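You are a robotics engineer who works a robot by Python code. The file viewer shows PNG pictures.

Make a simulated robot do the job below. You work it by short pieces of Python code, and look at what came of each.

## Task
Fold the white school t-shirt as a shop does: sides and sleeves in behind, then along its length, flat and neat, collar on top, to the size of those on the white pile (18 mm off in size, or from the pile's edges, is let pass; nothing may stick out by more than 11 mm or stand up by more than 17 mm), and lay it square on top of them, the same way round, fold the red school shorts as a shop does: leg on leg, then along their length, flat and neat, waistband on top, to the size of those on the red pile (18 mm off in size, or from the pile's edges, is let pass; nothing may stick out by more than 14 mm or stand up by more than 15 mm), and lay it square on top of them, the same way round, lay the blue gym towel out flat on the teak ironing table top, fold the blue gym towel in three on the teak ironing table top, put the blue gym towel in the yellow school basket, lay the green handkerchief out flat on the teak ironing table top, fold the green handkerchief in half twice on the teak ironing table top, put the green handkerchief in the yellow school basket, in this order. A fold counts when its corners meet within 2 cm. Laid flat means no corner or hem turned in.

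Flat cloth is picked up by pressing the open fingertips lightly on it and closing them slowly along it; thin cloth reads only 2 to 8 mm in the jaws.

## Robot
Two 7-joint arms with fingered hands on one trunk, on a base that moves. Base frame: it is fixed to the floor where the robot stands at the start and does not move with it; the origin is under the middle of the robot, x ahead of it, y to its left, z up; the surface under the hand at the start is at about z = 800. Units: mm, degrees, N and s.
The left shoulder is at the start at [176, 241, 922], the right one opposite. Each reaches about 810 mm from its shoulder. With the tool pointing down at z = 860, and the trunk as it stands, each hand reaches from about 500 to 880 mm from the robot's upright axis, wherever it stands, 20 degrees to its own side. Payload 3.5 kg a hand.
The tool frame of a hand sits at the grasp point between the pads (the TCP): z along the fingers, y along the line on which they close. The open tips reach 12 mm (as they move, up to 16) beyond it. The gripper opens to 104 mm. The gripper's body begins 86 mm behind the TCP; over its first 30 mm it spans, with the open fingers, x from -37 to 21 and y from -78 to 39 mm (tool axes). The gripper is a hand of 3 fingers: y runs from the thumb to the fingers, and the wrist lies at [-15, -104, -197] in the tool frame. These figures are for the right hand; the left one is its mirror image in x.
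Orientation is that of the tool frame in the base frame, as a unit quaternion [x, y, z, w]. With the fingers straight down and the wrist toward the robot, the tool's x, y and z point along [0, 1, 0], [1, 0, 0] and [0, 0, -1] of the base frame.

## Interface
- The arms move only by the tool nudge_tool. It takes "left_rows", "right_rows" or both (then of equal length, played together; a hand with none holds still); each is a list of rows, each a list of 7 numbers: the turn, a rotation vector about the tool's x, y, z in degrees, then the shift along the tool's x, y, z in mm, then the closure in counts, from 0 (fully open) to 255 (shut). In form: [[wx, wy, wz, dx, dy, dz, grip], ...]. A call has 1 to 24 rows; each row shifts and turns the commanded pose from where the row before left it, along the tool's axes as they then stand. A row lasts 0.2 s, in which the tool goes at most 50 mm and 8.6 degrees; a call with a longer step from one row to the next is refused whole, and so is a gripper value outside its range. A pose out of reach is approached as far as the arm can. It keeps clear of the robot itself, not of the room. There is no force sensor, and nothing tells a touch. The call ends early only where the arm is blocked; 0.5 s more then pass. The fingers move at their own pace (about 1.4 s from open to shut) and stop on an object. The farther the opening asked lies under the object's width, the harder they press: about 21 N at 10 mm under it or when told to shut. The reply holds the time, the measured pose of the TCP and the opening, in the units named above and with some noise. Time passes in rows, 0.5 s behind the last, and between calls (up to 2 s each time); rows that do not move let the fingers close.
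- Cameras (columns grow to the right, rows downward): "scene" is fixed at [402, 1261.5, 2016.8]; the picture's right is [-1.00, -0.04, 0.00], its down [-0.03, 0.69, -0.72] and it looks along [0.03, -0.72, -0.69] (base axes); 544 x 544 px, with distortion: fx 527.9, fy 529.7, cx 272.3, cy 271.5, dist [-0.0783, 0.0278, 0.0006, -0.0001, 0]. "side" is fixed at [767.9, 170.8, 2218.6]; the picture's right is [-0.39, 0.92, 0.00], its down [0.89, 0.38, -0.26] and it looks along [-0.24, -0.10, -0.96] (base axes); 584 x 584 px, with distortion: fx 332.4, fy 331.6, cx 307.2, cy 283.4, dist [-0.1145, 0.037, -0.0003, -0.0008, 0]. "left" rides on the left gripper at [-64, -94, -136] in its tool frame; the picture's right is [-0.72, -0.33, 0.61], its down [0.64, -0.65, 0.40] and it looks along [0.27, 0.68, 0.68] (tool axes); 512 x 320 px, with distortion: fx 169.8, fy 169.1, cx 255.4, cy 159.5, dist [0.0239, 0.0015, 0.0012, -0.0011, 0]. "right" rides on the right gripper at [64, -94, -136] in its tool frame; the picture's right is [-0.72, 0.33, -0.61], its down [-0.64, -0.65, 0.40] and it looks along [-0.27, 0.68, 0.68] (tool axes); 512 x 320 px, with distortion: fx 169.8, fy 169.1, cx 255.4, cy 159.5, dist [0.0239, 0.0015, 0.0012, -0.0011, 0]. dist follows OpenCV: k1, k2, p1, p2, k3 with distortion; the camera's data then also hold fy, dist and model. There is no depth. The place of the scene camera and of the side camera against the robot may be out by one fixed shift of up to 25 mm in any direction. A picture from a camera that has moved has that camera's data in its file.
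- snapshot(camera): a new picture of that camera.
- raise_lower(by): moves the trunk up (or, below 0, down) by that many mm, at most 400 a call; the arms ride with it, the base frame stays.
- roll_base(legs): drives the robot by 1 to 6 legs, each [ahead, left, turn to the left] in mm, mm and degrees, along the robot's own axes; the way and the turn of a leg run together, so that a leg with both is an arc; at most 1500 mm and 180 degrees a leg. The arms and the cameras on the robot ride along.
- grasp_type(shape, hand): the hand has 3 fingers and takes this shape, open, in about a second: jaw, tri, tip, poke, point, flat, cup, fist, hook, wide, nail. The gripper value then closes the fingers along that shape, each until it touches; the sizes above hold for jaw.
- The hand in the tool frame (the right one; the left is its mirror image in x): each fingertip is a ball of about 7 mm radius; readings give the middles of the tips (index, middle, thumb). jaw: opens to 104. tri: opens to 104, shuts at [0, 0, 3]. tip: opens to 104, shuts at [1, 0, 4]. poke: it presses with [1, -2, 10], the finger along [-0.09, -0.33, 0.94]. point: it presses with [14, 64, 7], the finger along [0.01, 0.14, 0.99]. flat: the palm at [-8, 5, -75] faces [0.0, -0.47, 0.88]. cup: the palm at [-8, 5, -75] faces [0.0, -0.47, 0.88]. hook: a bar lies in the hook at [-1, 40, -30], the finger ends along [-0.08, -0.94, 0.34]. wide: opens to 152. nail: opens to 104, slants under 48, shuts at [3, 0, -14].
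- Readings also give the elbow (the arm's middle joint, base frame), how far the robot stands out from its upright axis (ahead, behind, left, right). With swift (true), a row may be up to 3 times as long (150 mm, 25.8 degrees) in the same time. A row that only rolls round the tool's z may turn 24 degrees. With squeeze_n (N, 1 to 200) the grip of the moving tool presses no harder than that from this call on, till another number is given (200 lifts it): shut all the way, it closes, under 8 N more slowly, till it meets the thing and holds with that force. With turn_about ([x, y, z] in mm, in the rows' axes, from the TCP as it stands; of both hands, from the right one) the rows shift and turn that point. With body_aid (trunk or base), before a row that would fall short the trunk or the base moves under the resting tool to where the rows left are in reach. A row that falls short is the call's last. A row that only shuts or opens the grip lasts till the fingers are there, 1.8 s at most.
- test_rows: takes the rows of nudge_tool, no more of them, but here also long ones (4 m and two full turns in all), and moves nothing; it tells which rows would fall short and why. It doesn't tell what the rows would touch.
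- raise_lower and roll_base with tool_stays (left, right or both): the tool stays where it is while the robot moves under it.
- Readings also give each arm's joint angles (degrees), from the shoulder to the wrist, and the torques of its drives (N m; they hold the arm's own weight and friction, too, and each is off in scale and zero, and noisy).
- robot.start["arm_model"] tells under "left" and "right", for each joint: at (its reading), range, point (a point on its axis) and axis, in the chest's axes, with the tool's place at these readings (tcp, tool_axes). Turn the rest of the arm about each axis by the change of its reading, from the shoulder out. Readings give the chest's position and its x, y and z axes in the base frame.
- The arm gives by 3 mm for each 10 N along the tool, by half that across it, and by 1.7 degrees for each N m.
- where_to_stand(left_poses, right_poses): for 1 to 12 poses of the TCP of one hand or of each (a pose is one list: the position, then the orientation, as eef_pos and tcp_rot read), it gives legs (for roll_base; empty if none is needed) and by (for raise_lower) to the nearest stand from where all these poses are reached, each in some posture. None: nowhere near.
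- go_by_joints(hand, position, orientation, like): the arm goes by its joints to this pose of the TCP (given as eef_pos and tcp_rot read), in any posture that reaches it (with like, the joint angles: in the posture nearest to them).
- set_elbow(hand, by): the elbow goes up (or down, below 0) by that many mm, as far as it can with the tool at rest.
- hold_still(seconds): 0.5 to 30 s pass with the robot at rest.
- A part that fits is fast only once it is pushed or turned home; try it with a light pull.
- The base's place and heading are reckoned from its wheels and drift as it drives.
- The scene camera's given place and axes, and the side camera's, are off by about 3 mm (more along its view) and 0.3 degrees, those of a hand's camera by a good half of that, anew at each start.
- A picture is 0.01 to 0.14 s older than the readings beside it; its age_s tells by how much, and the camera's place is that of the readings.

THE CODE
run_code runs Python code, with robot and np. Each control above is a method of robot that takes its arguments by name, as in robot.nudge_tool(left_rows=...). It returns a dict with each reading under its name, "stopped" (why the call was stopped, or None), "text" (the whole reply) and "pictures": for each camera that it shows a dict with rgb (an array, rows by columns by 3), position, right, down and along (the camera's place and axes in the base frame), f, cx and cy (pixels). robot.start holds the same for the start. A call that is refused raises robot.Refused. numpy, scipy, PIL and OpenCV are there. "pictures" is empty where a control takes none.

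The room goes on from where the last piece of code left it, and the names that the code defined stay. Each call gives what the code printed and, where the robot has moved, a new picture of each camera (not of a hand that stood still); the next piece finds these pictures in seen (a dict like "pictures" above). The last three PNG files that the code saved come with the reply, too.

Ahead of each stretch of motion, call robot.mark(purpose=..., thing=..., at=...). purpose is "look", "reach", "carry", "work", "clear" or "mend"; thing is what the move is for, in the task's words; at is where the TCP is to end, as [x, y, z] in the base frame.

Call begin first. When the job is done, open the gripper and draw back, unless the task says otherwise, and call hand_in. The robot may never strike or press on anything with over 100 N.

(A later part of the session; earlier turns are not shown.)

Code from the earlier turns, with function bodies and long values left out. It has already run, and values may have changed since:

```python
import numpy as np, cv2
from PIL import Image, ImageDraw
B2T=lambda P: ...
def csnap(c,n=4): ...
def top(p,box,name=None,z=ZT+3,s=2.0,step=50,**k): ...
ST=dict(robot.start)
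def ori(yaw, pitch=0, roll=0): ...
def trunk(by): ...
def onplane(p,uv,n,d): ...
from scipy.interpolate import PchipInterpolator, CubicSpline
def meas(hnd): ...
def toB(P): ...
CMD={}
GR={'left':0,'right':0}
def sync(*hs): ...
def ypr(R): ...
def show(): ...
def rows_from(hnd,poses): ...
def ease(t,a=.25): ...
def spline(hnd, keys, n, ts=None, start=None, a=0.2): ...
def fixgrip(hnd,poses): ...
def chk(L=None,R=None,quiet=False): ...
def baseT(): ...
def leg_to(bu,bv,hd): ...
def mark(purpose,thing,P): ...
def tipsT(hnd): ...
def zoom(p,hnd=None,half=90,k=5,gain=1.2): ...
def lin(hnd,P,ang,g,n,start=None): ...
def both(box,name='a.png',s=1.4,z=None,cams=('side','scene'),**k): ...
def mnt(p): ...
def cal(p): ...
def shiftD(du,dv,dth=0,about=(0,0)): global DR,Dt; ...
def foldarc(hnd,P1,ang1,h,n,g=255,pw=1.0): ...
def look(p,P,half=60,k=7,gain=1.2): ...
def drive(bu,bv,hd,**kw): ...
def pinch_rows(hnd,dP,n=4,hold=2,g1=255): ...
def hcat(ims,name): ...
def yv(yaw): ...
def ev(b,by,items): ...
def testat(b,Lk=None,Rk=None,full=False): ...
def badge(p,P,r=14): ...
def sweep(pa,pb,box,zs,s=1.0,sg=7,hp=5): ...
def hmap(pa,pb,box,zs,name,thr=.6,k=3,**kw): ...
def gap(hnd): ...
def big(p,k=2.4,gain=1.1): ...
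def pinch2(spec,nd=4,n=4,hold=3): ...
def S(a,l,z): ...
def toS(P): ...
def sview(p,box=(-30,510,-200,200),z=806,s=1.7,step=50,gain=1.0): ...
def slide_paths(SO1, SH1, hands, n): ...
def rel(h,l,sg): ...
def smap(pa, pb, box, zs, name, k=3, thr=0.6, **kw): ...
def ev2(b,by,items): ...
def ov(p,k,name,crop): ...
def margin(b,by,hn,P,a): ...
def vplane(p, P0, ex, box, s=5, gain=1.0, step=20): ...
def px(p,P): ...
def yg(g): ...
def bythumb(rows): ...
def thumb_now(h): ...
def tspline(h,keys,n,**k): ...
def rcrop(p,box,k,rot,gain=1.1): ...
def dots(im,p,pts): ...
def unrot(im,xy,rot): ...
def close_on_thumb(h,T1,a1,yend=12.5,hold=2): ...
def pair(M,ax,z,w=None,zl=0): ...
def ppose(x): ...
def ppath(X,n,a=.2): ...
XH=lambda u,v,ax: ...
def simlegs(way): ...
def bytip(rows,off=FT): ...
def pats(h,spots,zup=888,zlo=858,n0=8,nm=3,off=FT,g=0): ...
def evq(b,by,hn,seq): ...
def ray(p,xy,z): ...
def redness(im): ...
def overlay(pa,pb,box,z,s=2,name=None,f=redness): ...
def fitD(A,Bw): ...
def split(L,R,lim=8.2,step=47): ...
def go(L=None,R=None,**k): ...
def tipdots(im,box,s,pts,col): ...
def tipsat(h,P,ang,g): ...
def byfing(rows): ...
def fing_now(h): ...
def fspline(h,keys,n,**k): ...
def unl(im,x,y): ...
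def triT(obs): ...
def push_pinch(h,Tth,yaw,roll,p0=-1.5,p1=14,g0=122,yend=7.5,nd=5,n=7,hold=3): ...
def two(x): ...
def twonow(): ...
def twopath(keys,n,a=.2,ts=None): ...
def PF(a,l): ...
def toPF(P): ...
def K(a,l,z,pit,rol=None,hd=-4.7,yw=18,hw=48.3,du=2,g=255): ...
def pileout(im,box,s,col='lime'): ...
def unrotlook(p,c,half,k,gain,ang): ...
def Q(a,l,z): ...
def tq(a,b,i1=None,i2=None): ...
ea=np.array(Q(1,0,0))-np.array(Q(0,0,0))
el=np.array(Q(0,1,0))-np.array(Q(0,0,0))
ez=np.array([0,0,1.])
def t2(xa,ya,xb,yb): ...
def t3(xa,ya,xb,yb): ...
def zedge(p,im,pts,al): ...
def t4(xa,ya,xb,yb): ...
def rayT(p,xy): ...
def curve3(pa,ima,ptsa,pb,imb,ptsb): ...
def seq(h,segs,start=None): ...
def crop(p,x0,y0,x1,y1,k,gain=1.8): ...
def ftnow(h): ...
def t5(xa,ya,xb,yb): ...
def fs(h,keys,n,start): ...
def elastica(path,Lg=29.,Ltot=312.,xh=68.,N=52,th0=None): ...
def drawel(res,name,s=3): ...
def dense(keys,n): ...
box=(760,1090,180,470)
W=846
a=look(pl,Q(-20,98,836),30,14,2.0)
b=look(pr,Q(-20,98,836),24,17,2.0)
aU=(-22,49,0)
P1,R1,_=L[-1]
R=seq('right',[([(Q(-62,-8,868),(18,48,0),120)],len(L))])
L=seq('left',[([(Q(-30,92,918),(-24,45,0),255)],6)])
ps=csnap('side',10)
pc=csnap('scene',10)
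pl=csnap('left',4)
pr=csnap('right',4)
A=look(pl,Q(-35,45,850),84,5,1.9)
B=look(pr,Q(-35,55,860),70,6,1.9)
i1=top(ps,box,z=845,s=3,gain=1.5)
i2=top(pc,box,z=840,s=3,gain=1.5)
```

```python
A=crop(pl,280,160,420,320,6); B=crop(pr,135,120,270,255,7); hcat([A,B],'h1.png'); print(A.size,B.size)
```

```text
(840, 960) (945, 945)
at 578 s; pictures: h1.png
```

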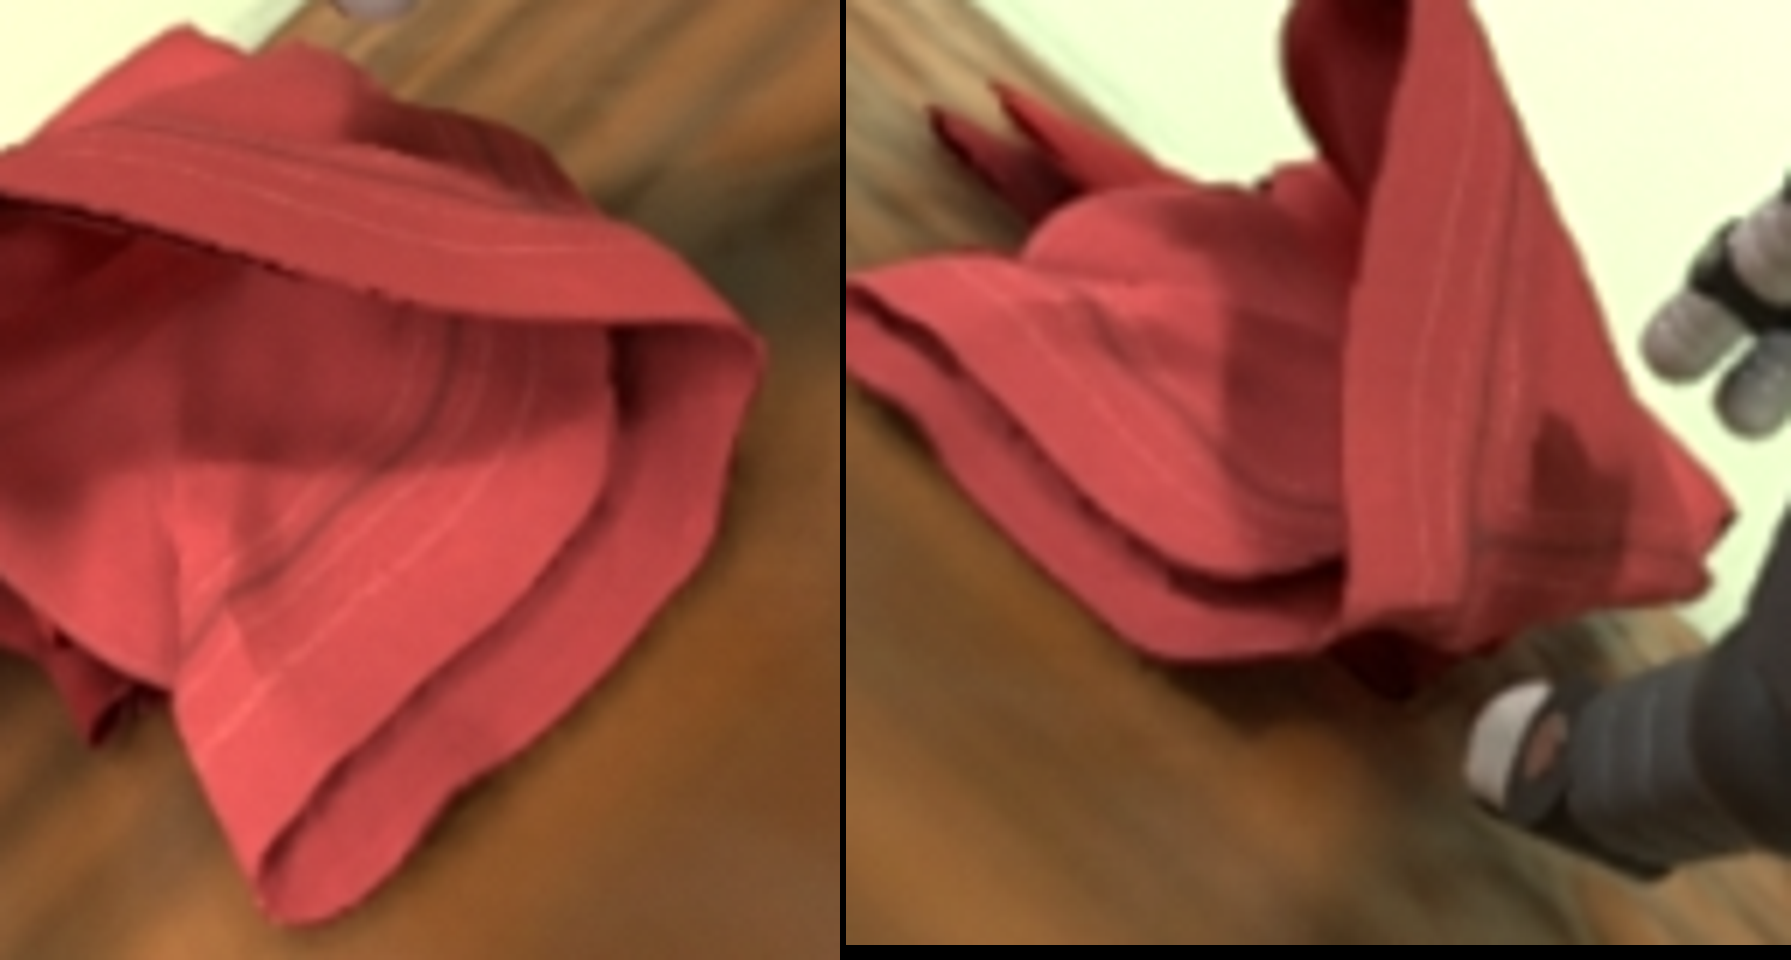

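```python
np.set_printoptions(suppress=True)
W=846; sh=lambda pts:[(x-W,y) for x,y in pts]
print('outer top'); print(curve3(pl,A,[(100,213),(250,260),(400,300),(520,320),(610,322),(700,322),(745,330)],pr,B,sh([(1415,0),(1385,120),(1355,260),(1343,400),(1345,520),(1345,590),(1335,625)])))
print('outer low'); print(curve3(pl,A,[(762,375),(738,440),(715,535),(680,590),(600,675),(520,750)],pr,B,sh([(1335,625),(1310,645),(1240,657),(1165,657),(1110,625),(1020,540),(945,465),(900,410),(850,380)])))
print('inner'); print(curve3(pl,A,[(610,340),(612,430),(597,505),(540,575),(440,665),(340,765)],pr,B,sh([(1340,550),(1290,570),(1220,575),(1150,545),(1080,480),(1000,395),(930,330),(860,288)])))
print(t4(265,880,0,290), t4(172,685,1010-W,262))
```

```text
outer top
[[-44.7  69.7 894.9   4.2]
 [-58.7  59.4 879.8   0. ]
 [-60.3  47.5 861.9   0. ]
 [-61.4  36.9 849.    0. ]
 [-65.5  29.2 843.3   0. ]
 [-71.6  22.7 839.8   0. ]
 [-68.5  17.4 832.5   0. ]]
outer low
[[-60.1  15.9 819.5   0. ]
 [-53.8  22.2 809.8   0. ]
 [-49.6  33.  798.4   0.1]
 [-48.3  42.3 795.    0. ]
 [-47.7  60.1 793.9   0.1]
 [-46.7  76.7 793.5   0.1]]
inner
[[-48.1  24.  828.6   0.8]
 [-44.7  32.2 816.    0. ]
 [-44.1  41.9 808.9   0. ]
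 [-40.8  55.4 804.5   0. ]
 [-39.   76.8 804.    0.1]
 [-40.7  99.1 805.4   0.1]]
(array([-44. , 119.4, 802.9]), array([1.1, 1.1])) (array([-21.5, 114.1, 817.6]), array([1.3, 1.3]))
at 578 s; pictures: none, as the robot has not moved
```

```python
i1=vplane(pr,Q(-30,0,0),85.3,(-50,150,795,900),s=8,gain=2.2,step=10).transpose(Image.FLIP_LEFT_RIGHT)
i1.save('h1.png')
print(B2T(pr['position']), toPF(B2T(pr['position'])[:2]))
i1=top(ps,(750,900,190,400),z=825,s=4.3,step=20,gain=1.6); i2=top(pc,(750,900,190,400),z=805,s=4.3,step=20,gain=1.6); hcat([i1,i2],'h2.png')
```

```text
[584.25413909 236.81864862 891.40384   ] [-239.41645971  -13.84533553]
at 578 s; pictures: h1.png, h2.png
```

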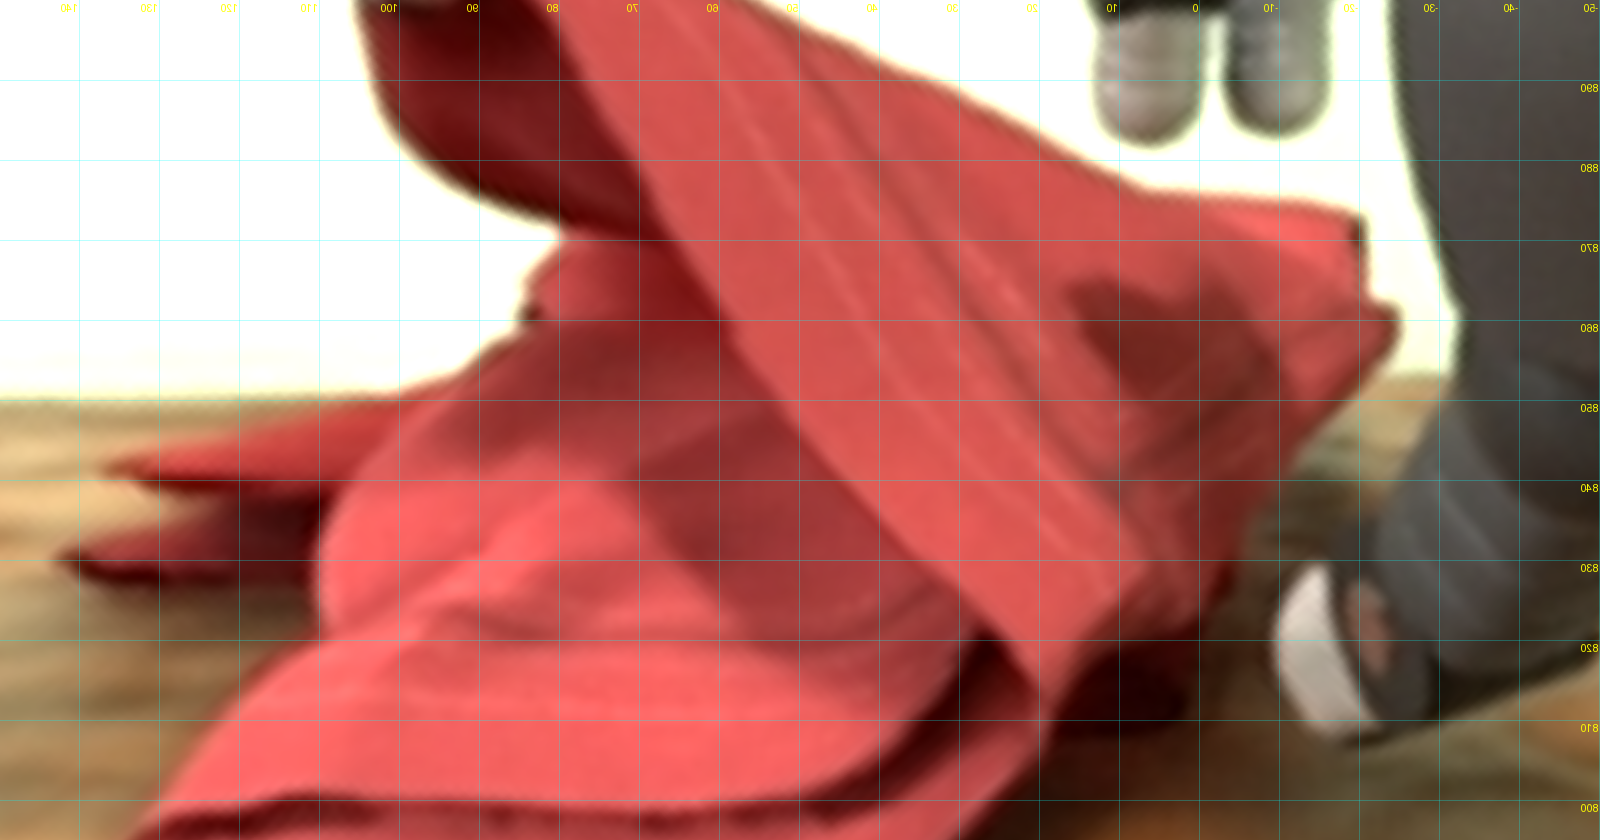

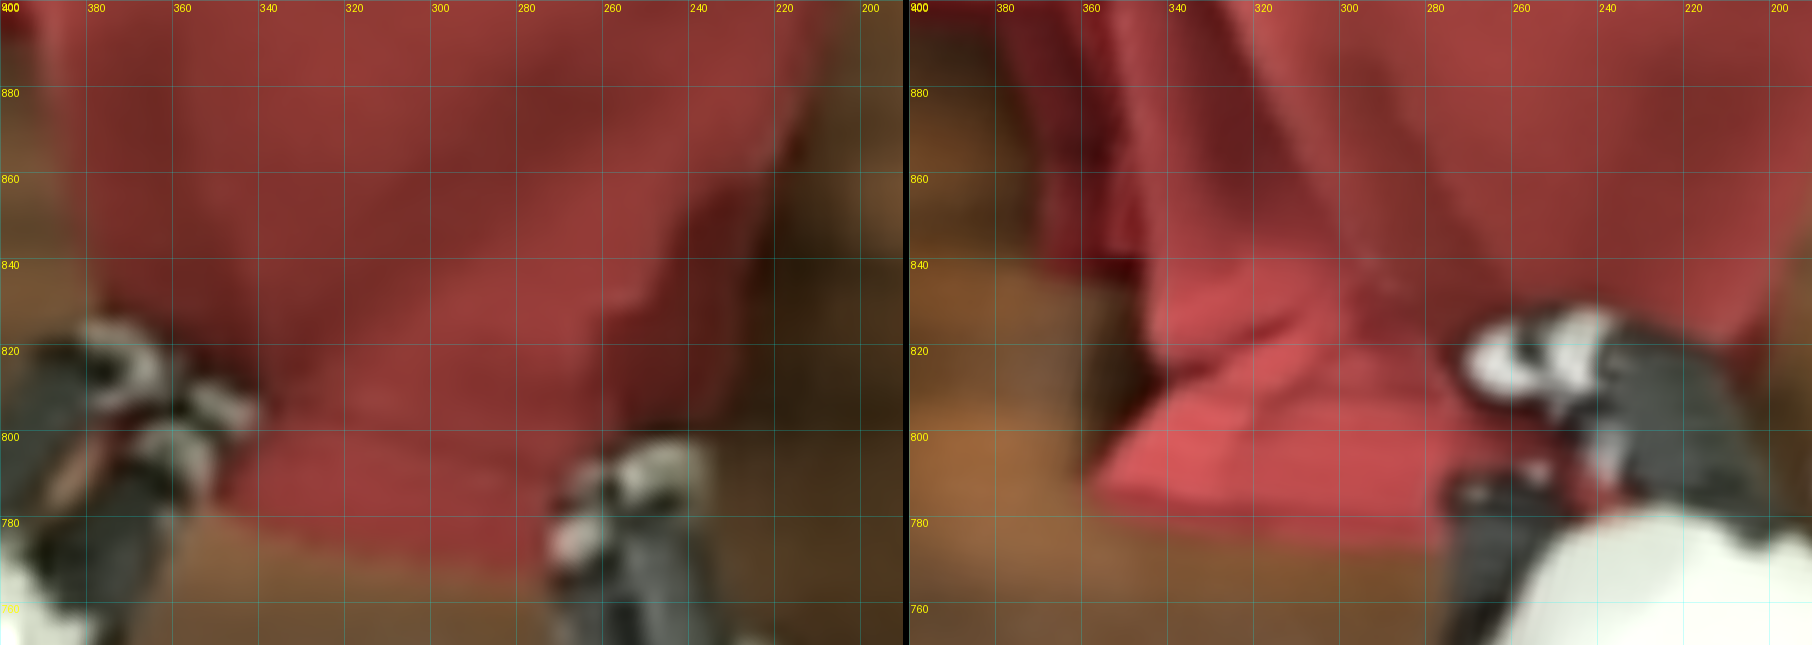

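```python
aV=(23,45,0)
R=tspline('right',[(np.array(Q(-60,-16,820)),(21,45,0),60),(np.array(Q(-38,-2,809.5)),aV,40),(np.array(Q(-32,16,809.5)),aV,40)],9)
R+=bythumb(seq('right',[([(Q(-32,18,824),aV,40)],4)],start=(np.array(Q(-32,16,809.5)),aV,40)))
chk(None,R)
mark('mend','red school shorts',R[-1][0])
go(None,R); show(); print(ST['left_elbow'],ST['right_elbow'])
pl=csnap('left',4); pr=csnap('right',4)
A=look(pl,Q(-40,35,835),70,6,2.0); B=look(pr,Q(-40,35,840),60,7,2.0); hcat([A,B],'h1.png')
```

```text
right 13 max turn 1.6 max step 12.4
every row is in reach
right fingertips at the last pose, as now bent (base frame): [[729.0, 503.0, 883.0], [740.0, 491.0, 884.0], [693.0, 467.0, 835.0]]
left P [801.2 327.  919. ] ypr [-23.7  45.    0.1] w 0.0 meas-cmd [-0.4  1.8  1. ] tips [[-5.4, -0.2, 2.5], [10.9, 1.3, 4.8], [1.9, -11.3, 4.4]] tipz [910.1 909.5 900.9]
     q [101.9, 33.9, -93.0, 114.3, 0.4, -61.2, 89.7] tau [11.33, 0.63, 6.65, 0.48, -0.82, 0.03, 0.07]
right P [823.3 264.8 861.6] ypr [23.2 44.5  0.3] w 85.3 meas-cmd [-1.8 -0.2 -0.9] tips [[6.7, 49.7, 4.0], [-12.0, 50.3, 3.6], [-0.2, -49.8, 3.5]] tipz [886.6 887.3 817.2]
     q [91.8, 34.9, -89.3, 103.0, -7.3, -40.9, 88.3] tau [18.94, 0.02, 4.5, 2.09, -0.42, -0.04, 0.17]
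[339.5, 830.0, 1005.9] [481.6, 66.3, 961.9]
at 581 s; pictures: scene, right, side, h1.png
```

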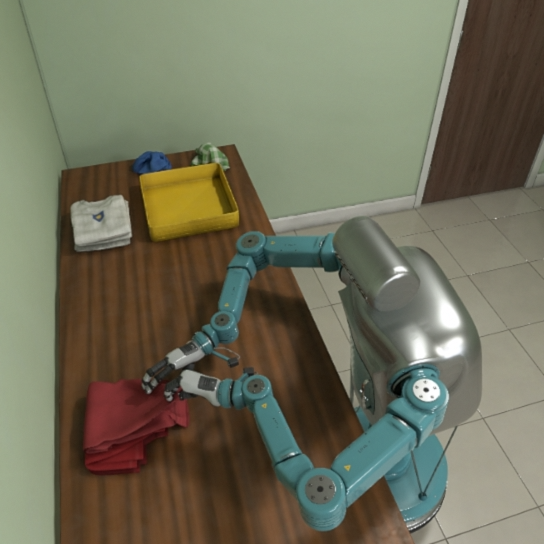

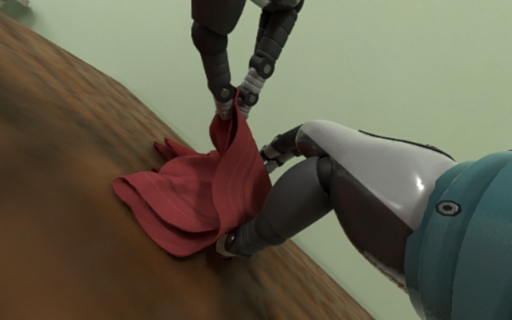

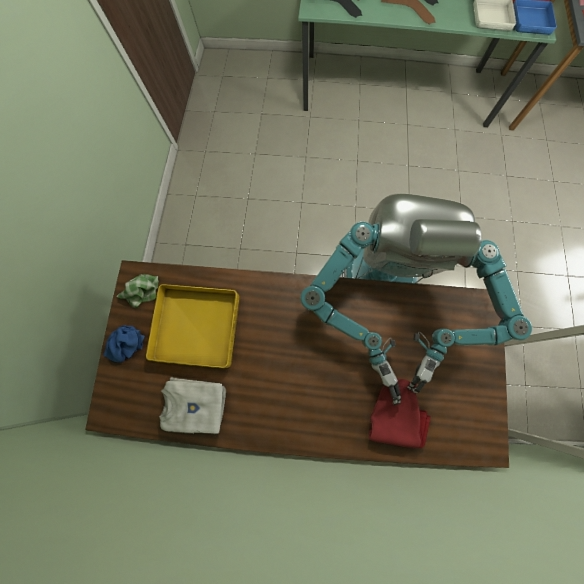

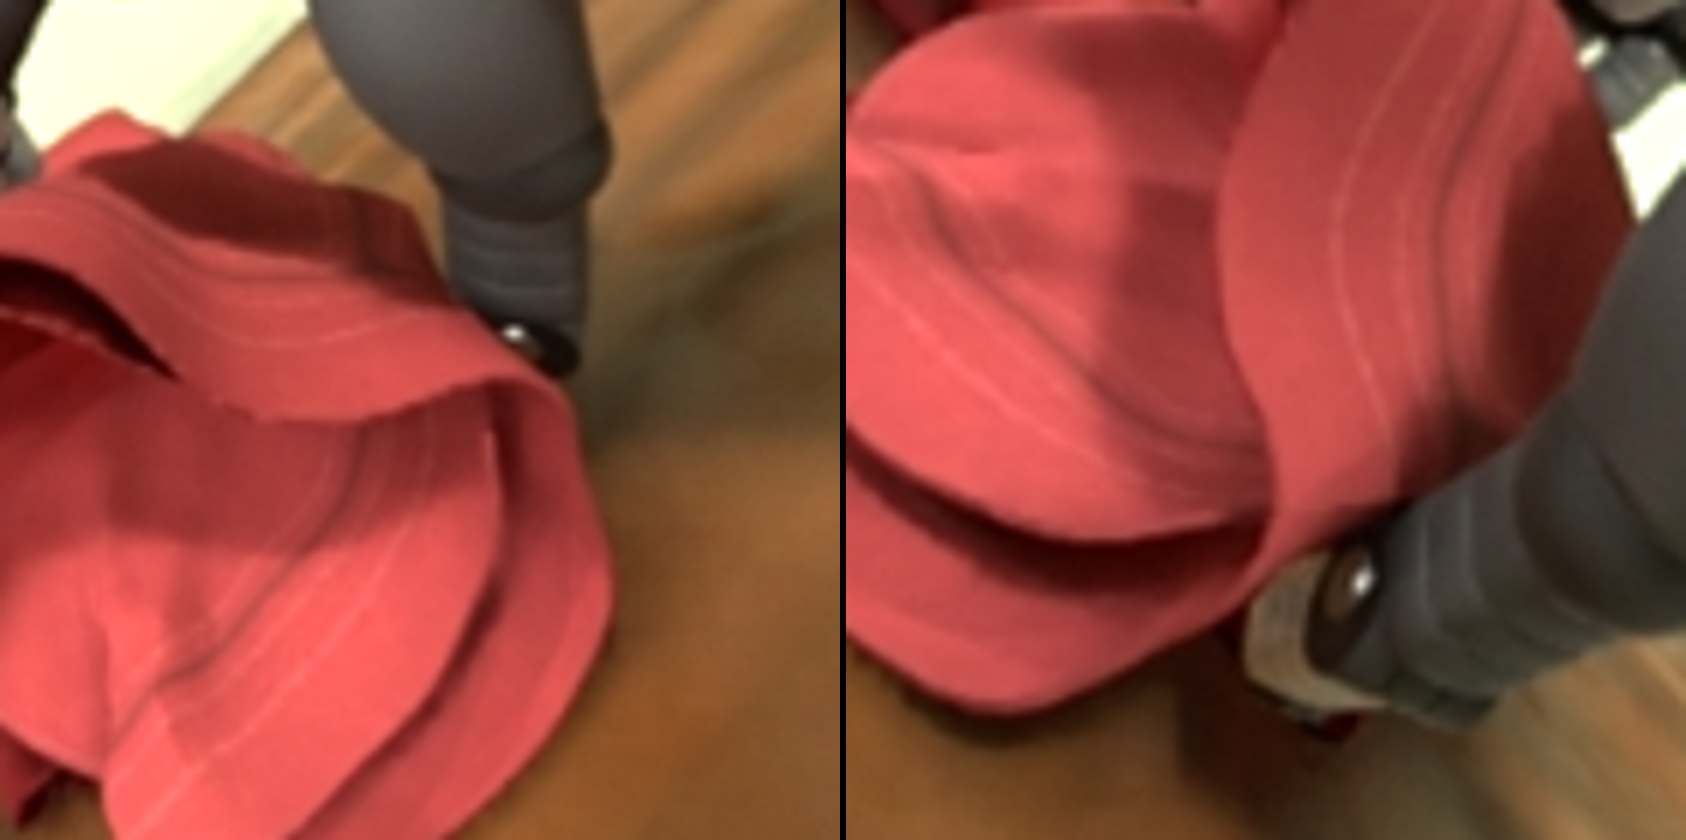

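```python
L=seq('left',[([(Q(-42,90,866),(-24,45,0),255)],7)])
go(L,None); show(); print(ST['left_elbow'],ST['right_elbow'])
pl=csnap('left',4); pr=csnap('right',4)
A=look(pl,Q(-40,45,835),84,5,2.0); B=look(pr,Q(-40,45,840),70,6,2.0); hcat([A,B],'h1.png')
```

```text
left P [793.  325.5 866. ] ypr [-23.7  45.    0.1] w 0.0 meas-cmd [ 3.5  1.3 -0. ] tips [[-5.4, -0.2, 2.5], [10.9, 1.3, 4.8], [1.9, -11.3, 4.4]] tipz [857.1 856.5 847.9]
     q [95.5, 33.4, -95.8, 113.7, -9.0, -61.8, 93.8] tau [11.59, 0.41, 6.55, 1.12, -0.75, -0.09, 0.06]
right P [824.9 264.7 861.7] ypr [23.3 44.4  0.3] w 85.3 meas-cmd [-0.2 -0.3 -0.8] tips [[5.5, 50.8, 4.3], [-12.0, 50.3, 3.6], [-0.1, -52.4, 3.1]] tipz [887.2 887.2 815.9]
     q [91.9, 34.9, -89.3, 103.1, -7.2, -40.9, 88.2] tau [19.13, 0.13, 4.5, 2.28, -0.42, -0.07, 0.15]
[335.6, 823.6, 974.4] [482.6, 66.4, 960.4]
at 583 s; pictures: scene, left, side, h1.png
```

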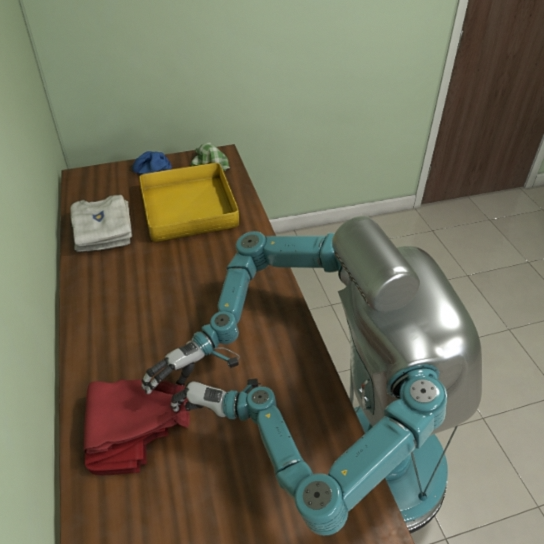

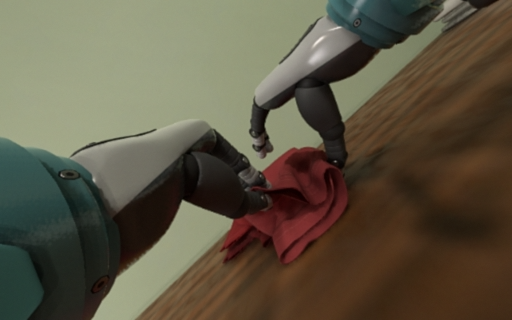

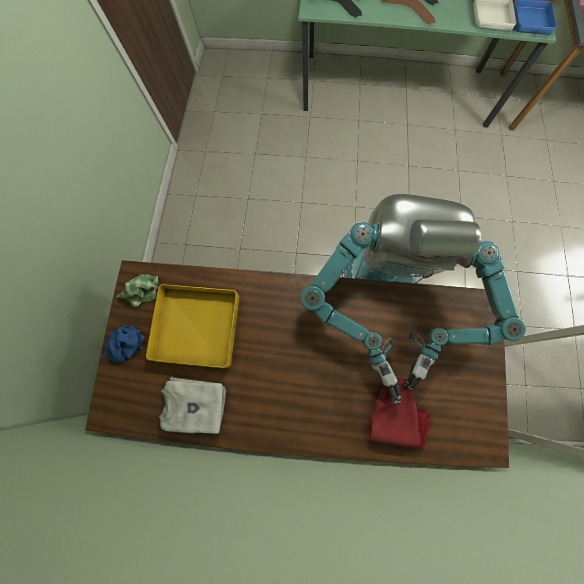

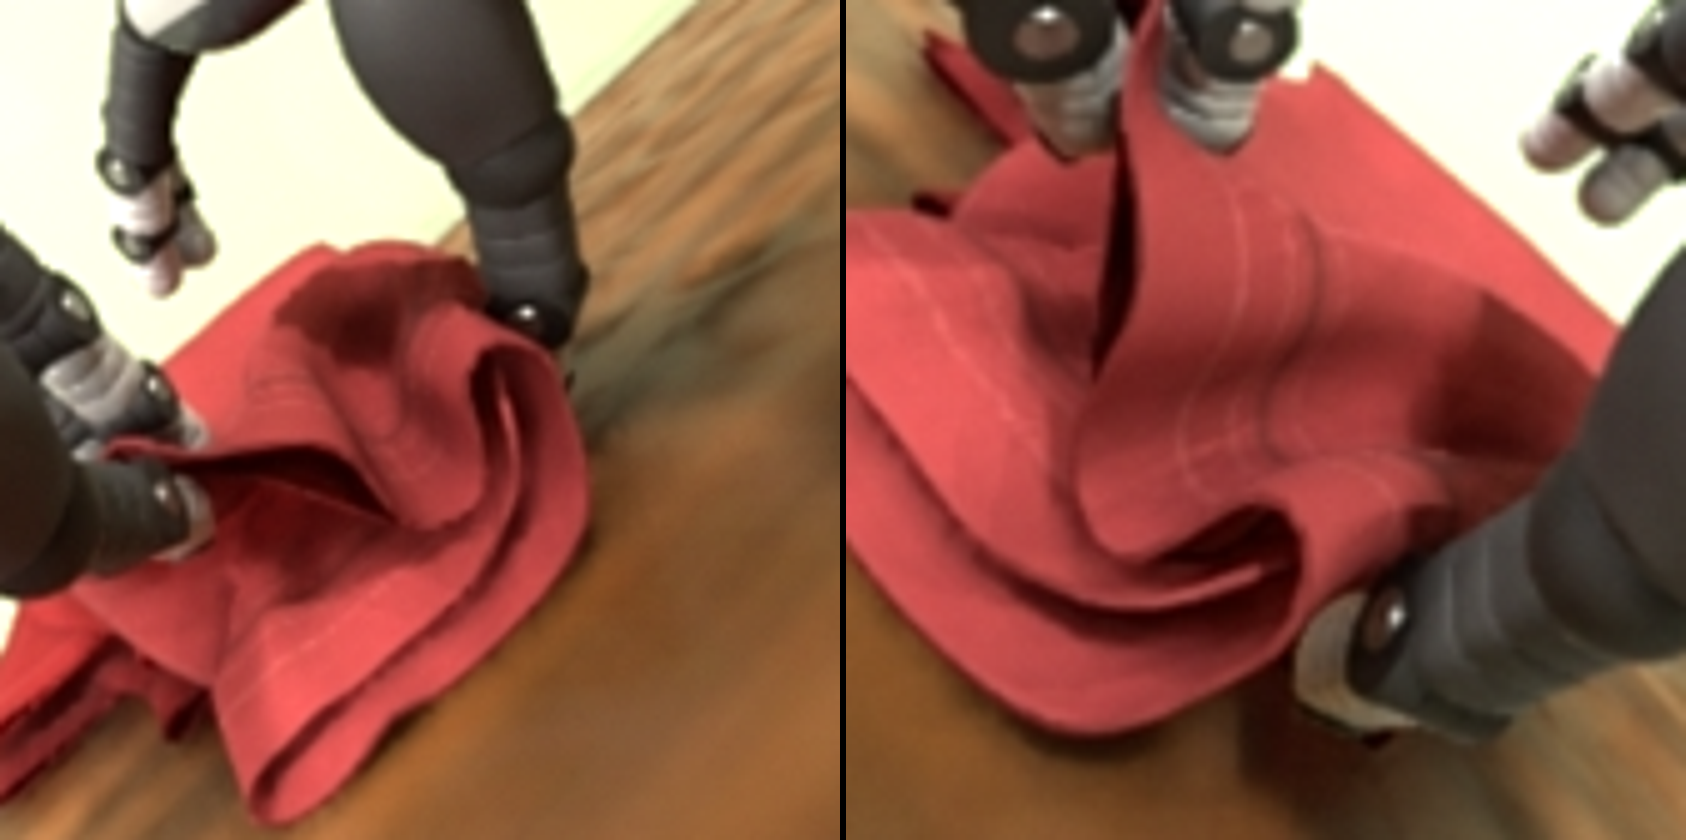

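```python
W=846
for nm,c in dict(apex=(500,348,1285-W,508),inner=(505,385,1262-W,570),trough=(440,528,1130-W,557),stitchApex=(452,308,1405-W,462),outerLow=(587,520,1180-W,705),pin=(527,320,1392-W,612)).items(): print(nm,t4(*c))
print([np.r_[toPF(t[:2]),t[2]].round(1) for t in tipsT('right')])
from scipy.spatial.transform import Rotation as Rot
def rolled(yaw,pit,rho): return ori(yaw,pit,0)@Rot.from_euler('z',-rho,degrees=True).as_matrix()
for yw,pt,rh in((15,45,45),(12,45,55),(20,40,45)):
    R_=rolled(yw,pt,rh); print(yw,pt,rh,np.round(ypr(R_),1),'y',R_[:,1].round(2),'x',R_[:,0].round(2))
    T=np.array(Q(-31,19,828))
    for g in (180,255):
        P=T-R_@np.array([0,-yg(g),3.])
        print('  ',[np.r_[toPF(x[:2]),x[2]].round(0) for x in (P+R_@np.array([6,yg(g),3.5]),P+R_@np.array([-11,yg(g),3.5]),P+R_@np.array([64,-94,-136.]),P+R_@np.array([-15,-104,-197.]))])
```

```text
apex (array([-65.3,  32. , 844.4]), array([0., 0.]))
inner (array([-53.3,  31.3, 833.3]), array([1.3, 1.3]))
trough (array([-21.3,  53.3, 805.8]), array([3.4, 3.4]))
stitchApex (array([-47. ,  27.3, 851.1]), array([0.4, 0.4]))
outerLow (array([-25.8,  30.4, 793.1]), array([2.4, 2.4]))
pin (array([-45.2,  16.4, 837.4]), array([0.9, 0.9]))
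[array([ 30.4,  56.8, 894.2]), array([ 37.9,  40.9, 894.2]), array([-33. ,  17.2, 822.9])]
15 45 45 [ 50.3  35.3 -30. ] y [0.3  0.81 0.5 ] x [-0.67  0.55 -0.5 ]
   [array([-24.,  60., 847.]), array([-12.,  51., 856.]), array([-186.,  -42.,  859.]), array([-172., -104.,  936.])]
   [array([-31.,  35., 833.]), array([-19.,  27., 841.]), array([-189.,  -54.,  851.]), array([-176., -116.,  929.])]
12 45 55 [ 57.3  29.8 -35.4] y [0.23 0.89 0.41] x [-0.69  0.44 -0.58]
   [array([-28.,  62., 842.]), array([-16.,  56., 852.]), array([-182.,  -49.,  860.]), array([-168., -101.,  945.])]
   [array([-33.,  36., 831.]), array([-20.,  29., 841.]), array([-184.,  -62.,  854.]), array([-170., -114.,  939.])]
20 40 45 [ 57.5  30.7 -27. ] y [0.27 0.85 0.45] x [-0.75  0.48 -0.45]
   [array([-27.,  61., 845.]), array([-13.,  54., 853.]), array([-177.,  -54.,  873.]), array([-152., -112.,  951.])]
   [array([-32.,  36., 832.]), array([-19.,  28., 840.]), array([-179.,  -66.,  866.]), array([-155., -124.,  944.])]
at 583 s; pictures: none, as the robot has not moved
```

```python
def tro(h,keys,n,a=.2):
    # keys: (thumb point,(yaw,pitch,rho),g); first key is the start
    X=np.array([np.r_[k[0],k[1],k[2]] for k in keys],float); d=np.maximum(np.linalg.norm(np.diff(X[:,:3],axis=0),axis=1),2*np.linalg.norm(np.diff(X[:,3:6],axis=0),axis=1))+.2*abs(np.diff(X[:,6]))+1e-3
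    Y=PchipInterpolator(np.r_[0,np.cumsum(d)]/d.sum(),X)(ease(np.arange(1,n+1)/n,a) if a else np.arange(1,n+1)/n)
    return bythumb([(y[:3],rolled(*y[3:6]),y[6]) for y in Y])
R=tro('right',[(thumb_now('right'),(23,45,0),40),(Q(-39,15,825),(18,45,20),140),(Q(-43,17,826),(13,45,50),188)],10)
L=seq('left',[([(Q(-42,101,864),(-24,45,0),255)],10)])
chk(L,R)
go(L,R); show(); print(ST['left_elbow'],ST['right_elbow'])
pl=csnap('left',4); pr=csnap('right',4)
A=look(pl,Q(-45,40,835),60,7,2.0); B=look(pr,Q(-45,40,840),60,7,2.0); hcat([A,B],'h1.png')
```

```text
left 10 max turn 0.0 max step 1.4
right 10 max turn 6.5 max step 8.2
every row is in reach
left fingertips at the last pose, as now bent (base frame): [[662.0, 535.0, 862.0], [666.0, 552.0, 862.0], [656.0, 544.0, 854.0]]
right fingertips at the last pose, as now bent (base frame): [[672.0, 523.0, 855.0], [685.0, 517.0, 863.0], [673.0, 429.0, 812.0]]
left P [792.2 336.5 862.6] ypr [-23.7  45.    0.1] w 0.0 meas-cmd [ 1.8  1.4 -1.4] tips [[-5.4, -0.2, 2.5], [10.9, 1.3, 4.8], [1.9, -11.3, 4.4]] tipz [853.7 853.1 844.5]
     q [94.9, 35.5, -95.6, 114.7, -9.7, -60.8, 93.9] tau [10.97, 0.78, 6.72, 1.14, -0.75, -0.05, 0.06]
right P [786.3 268.8 837.4] ypr [ 53.7  32.3 -32.4] w 23.3 meas-cmd [ 0.2 -0.  -0.2] tips [[6.0, 12.2, 2.4], [-11.3, 14.9, 2.1], [0.7, -9.6, -0.6]] tipz [831.  841.7 826.1]
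     q [109.4, 37.3, -110.4, 105.1, -4.6, -20.4, 63.8] tau [18.93, -1.23, 4.29, 0.49, -0.17, -0.11, 0.27]
[329.4, 833.2, 968.7] [486.8, 56.3, 1030.8]
at 585 s; pictures: scene, right, left, side, h1.png
```

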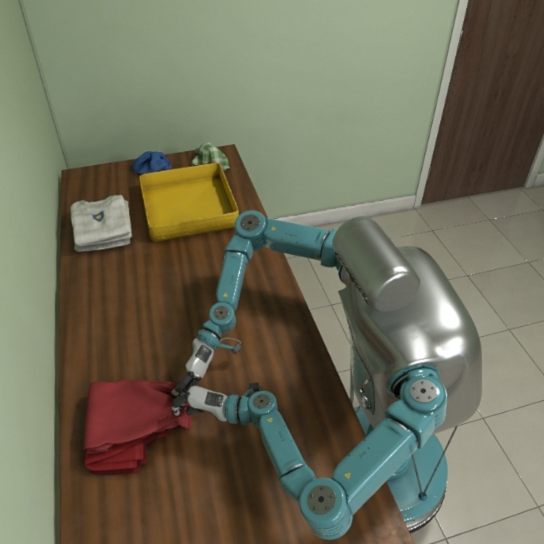

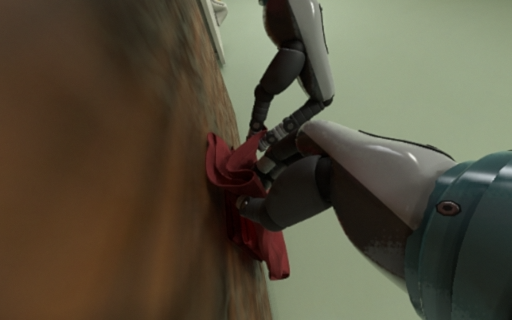

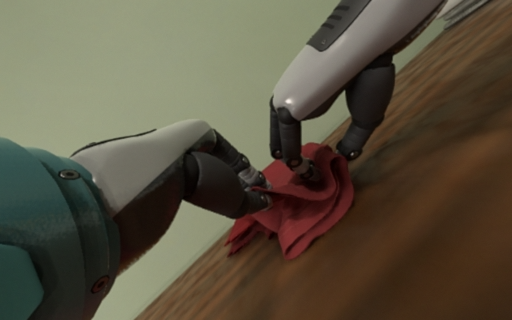

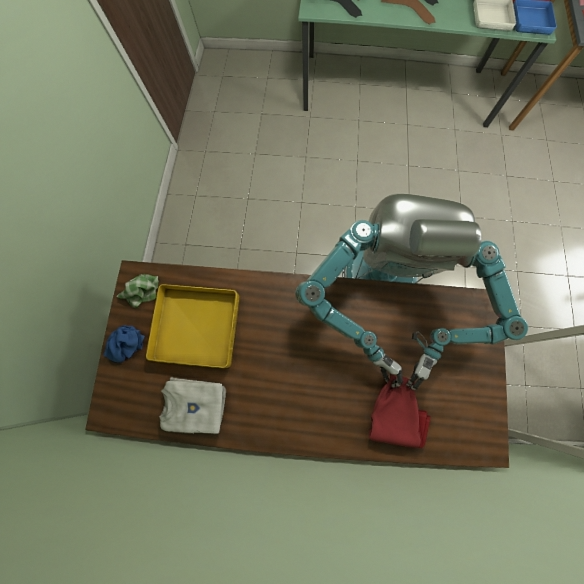

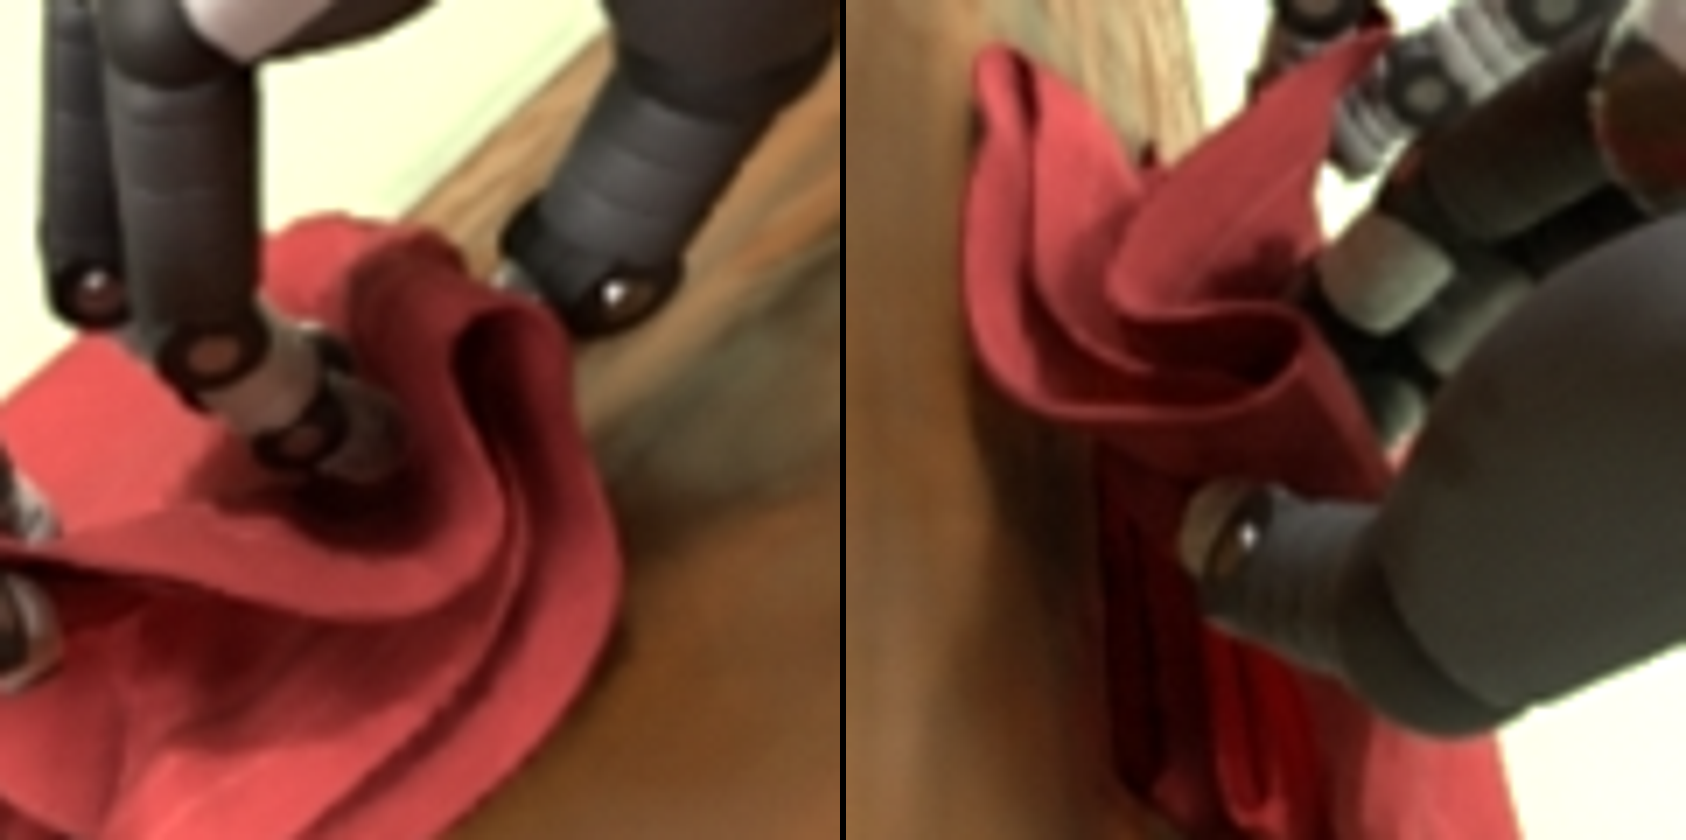

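```python
P,R_=CMD['right']
R=[(P-ez*t,R_,g) for t,g in ((1,220),(2,255),(2,255),(2,255))]
go(None,R); show()
pl=csnap('left',4); pr=csnap('right',4)
A=look(pl,Q(-45,40,835),60,7,2.0); B=look(pr,Q(-45,40,840),60,7,2.0); hcat([A,B],'h1.png')
```

```text
left P [792.3 336.5 862.6] ypr [-23.7  45.    0.1] w 0.0 meas-cmd [ 1.9  1.4 -1.4] tips [[-5.4, -0.2, 2.5], [10.9, 1.3, 4.8], [1.9, -11.3, 4.4]] tipz [853.7 853.1 844.5]
     q [94.9, 35.4, -95.6, 114.7, -9.7, -60.8, 93.9] tau [10.87, 0.31, 6.58, 1.27, -0.83, -0.02, 0.1]
right P [785.4 268.  835.4] ypr [ 53.5  32.4 -32.2] w 9.6 meas-cmd [-0.8 -0.8 -0.2] tips [[6.5, 10.3, 2.3], [-11.0, 8.5, 3.5], [0.5, -8.7, 0.5]] tipz [828.  835.6 823.8]
     q [109.1, 37.3, -110.2, 105.0, -4.9, -20.4, 63.8] tau [18.27, -0.52, 4.42, 0.6, -0.24, -0.22, 0.21]
at 587 s; pictures: scene, right, side, h1.png
```

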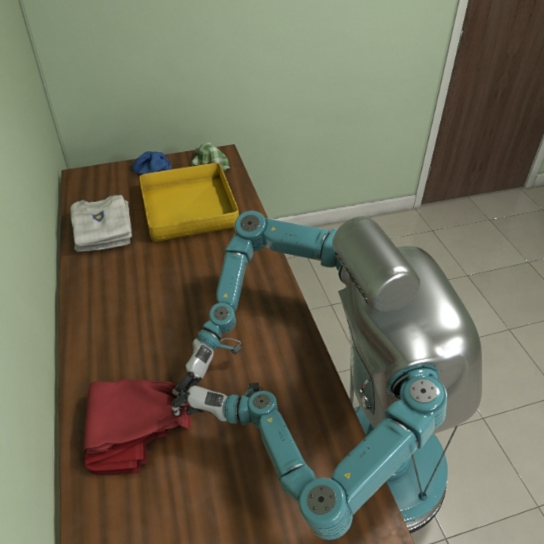

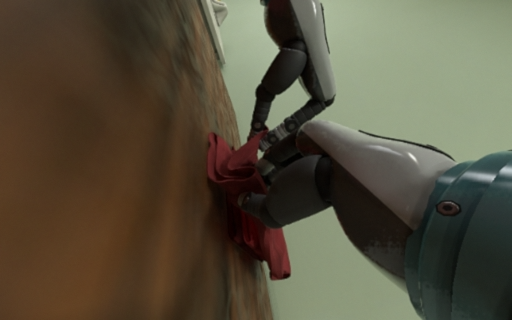

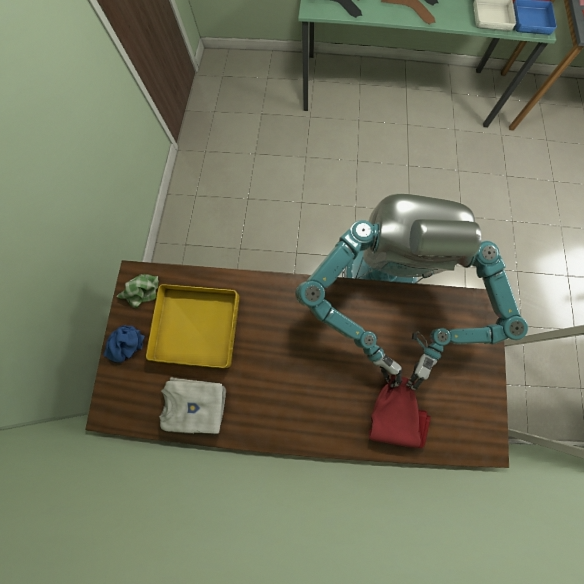

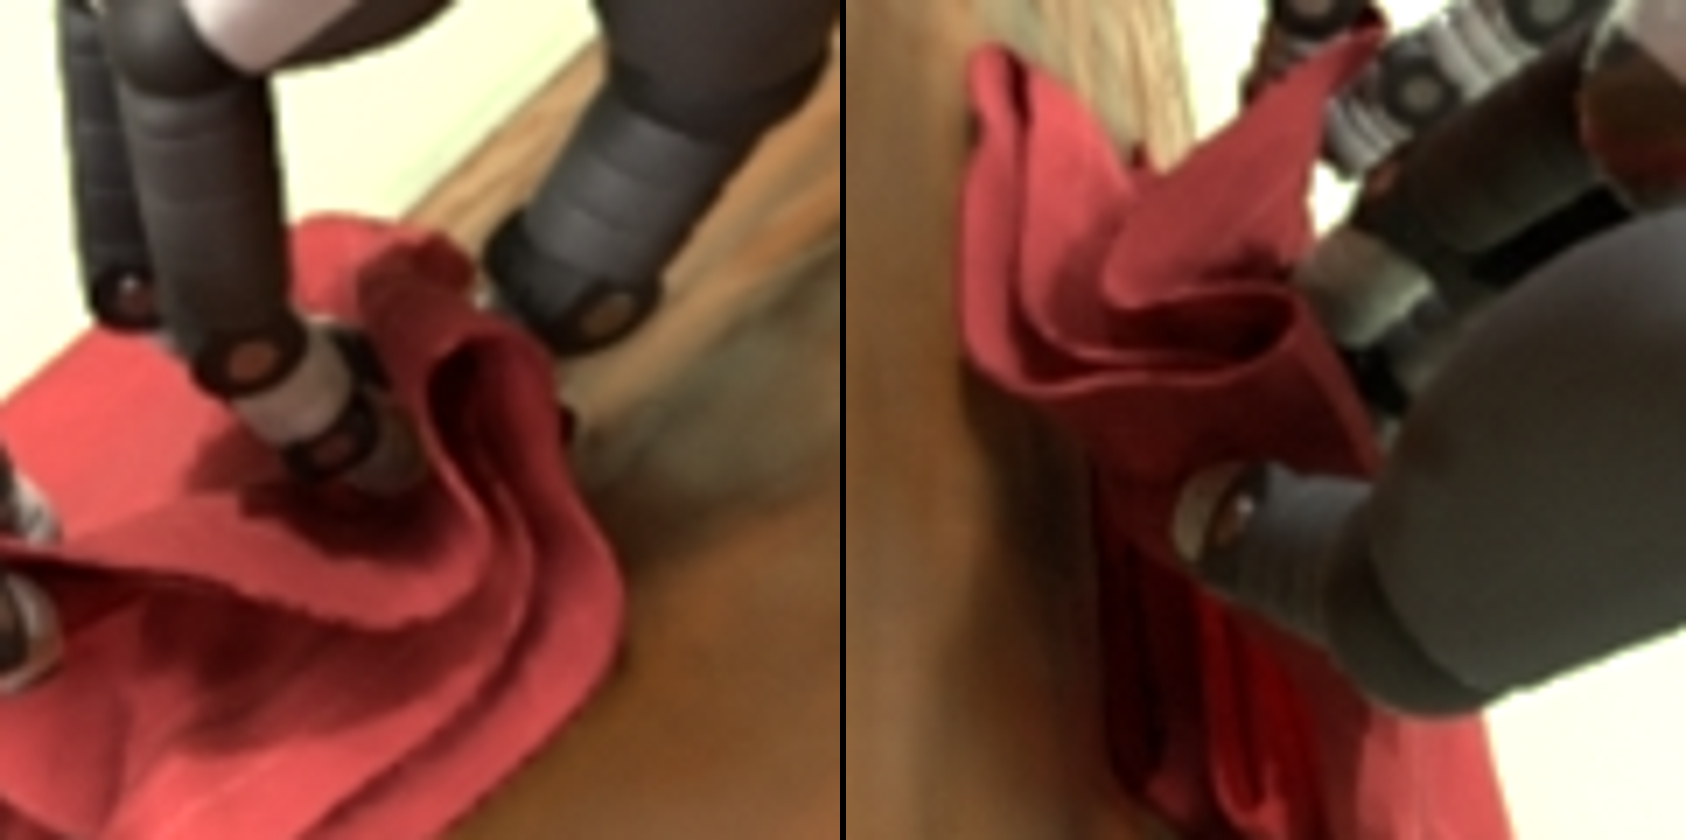

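```python
Rc=CMD['right'][1]
d_t=Rc.T@(ea+.1*ez); d_t/=np.linalg.norm(d_t); b_t=Rc.T@(-ez+.1*el); b_t-=d_t*(b_t@d_t); b_t/=np.linalg.norm(b_t)
PFm=np.array([ea,el,ez])
for ang in ((20,50,0),(35,50,0),(35,50,15),(35,50,30),(40,45,25),(45,40,30),(30,45,30)):
    R_=ori(*ang); print(ang,'d',(PFm@R_@d_t).round(2),'b',(PFm@R_@b_t).round(2),'cam',(PFm@R_@[64,-94,-136]).round(0),'wrist',(PFm@R_@[-15,-104,-197]).round(0), 'turn',np.degrees(Rot.from_matrix(R_@Rc.T).magnitude()).round(0))
```

```text
(20, 50, 0) d [ 0.88 -0.43 -0.2 ] b [ 0.13  0.62 -0.77] cam [-176.  -11.   15.] wrist [-192. -105.   47.] turn 46.0
(35, 50, 0) d [ 0.96 -0.19 -0.2 ] b [-0.03  0.64 -0.77] cam [-168.  -56.   15.] wrist [-158. -151.   47.] turn 39.0
(35, 50, 15) d [ 0.91 -0.13 -0.39] b [-0.15  0.78 -0.61] cam [-164.  -61.   31.] wrist [-151. -160.   41.] turn 53.0
(35, 50, 30) d [ 0.83 -0.04 -0.55] b [-0.23  0.88 -0.41] cam [-157.  -68.   45.] wrist [-144. -167.   33.] turn 67.0
(40, 45, 25) d [ 0.84  0.   -0.55] b [-0.34  0.79 -0.51] cam [-148.  -82.   54.] wrist [-122. -179.   53.] turn 60.0
(45, 40, 30) d [ 0.76  0.11 -0.64] b [-0.49  0.74 -0.46] cam [-129. -100.   70.] wrist [ -91. -193.   65.] turn 64.0
(30, 45, 30) d [ 0.79 -0.1  -0.6 ] b [-0.22  0.87 -0.44] cam [-157.  -59.   58.] wrist [-149. -159.   49.] turn 67.0
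at 587 s; pictures: none, as the robot has not moved
```

```python
def slerp_rows(h,P1,R1,n,g=None,mid=None):
    P0,R0=CMD[h]; t=ease(np.arange(1,n+1)/n,.2); rv=Rot.from_matrix(R0.T@R1).as_rotvec(); g=GR[h] if g is None else g
    if mid is None: Ps=P0+t[:,None]*(np.array(P1)-P0)
    else: Ps=PchipInterpolator([0,.5,1],np.array([P0,mid,P1],float))(t)
    return [(p_,R0@Rot.from_rotvec(rv*t_).as_matrix(),GR[h]+(g-GR[h])*t_) for p_,t_ in zip(Ps,t)]
R=slerp_rows('right',Q(-36,14,906),ori(28,50,26),11,mid=Q(-40,22,876))
L=slerp_rows('left',Q(-36,102,906),ori(-24,47,0),11)
chk(L,R)
mark('mend','red school shorts',R[-1][0])
go(L,R); show(); print(ST['left_elbow'],ST['right_elbow'])
pl=csnap('left',4); pr=csnap('right',4); pc=csnap('scene',8)
A=look(pl,Q(-40,60,880),84,5,2.0); B=look(pr,Q(-40,60,880),70,6,2.0); hcat([A,B],'h1.png')
```

```text
left 11 max turn 0.2 max step 4.8
right 11 max turn 7.4 max step 10.0
every row is in reach
left fingertips at the last pose, as now bent (base frame): [[668.0, 537.0, 904.0], [671.0, 554.0, 904.0], [662.0, 546.0, 896.0]]
right fingertips at the last pose, as now bent (base frame): [[687.0, 464.0, 914.0], [696.0, 452.0, 906.0], [676.0, 455.0, 901.0]]
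left P [797.7 336.5 906.4] ypr [-23.8  47.2  -0.3] w 0.0 meas-cmd [1.2 0.9 0.4] tips [[-5.4, -0.2, 2.5], [10.9, 1.3, 4.8], [1.9, -11.3, 4.4]] tipz [897.6 897.  888.1]
     q [99.0, 36.1, -93.9, 115.9, -6.0, -60.9, 92.6] tau [11.12, 0.92, 6.83, 0.62, -0.89, -0.02, 0.08]
right P [788.6 247.4 906.1] ypr [28.1 49.5 26.4] w 2.7 meas-cmd [-0.7 -0.5  0.1] tips [[11.2, 6.3, 4.0], [-9.8, 8.5, 4.7], [0.0, -8.0, 2.4]] tipz [906.  897.8 892.3]
     q [80.6, 44.4, -73.9, 111.0, -6.2, -30.1, 103.6] tau [16.37, 0.36, 4.39, 2.67, -0.44, 0.14, 0.18]
[331.6, 836.1, 993.0] [447.5, 20.3, 936.4]
at 590 s; pictures: scene, right, left, side, h1.png
```

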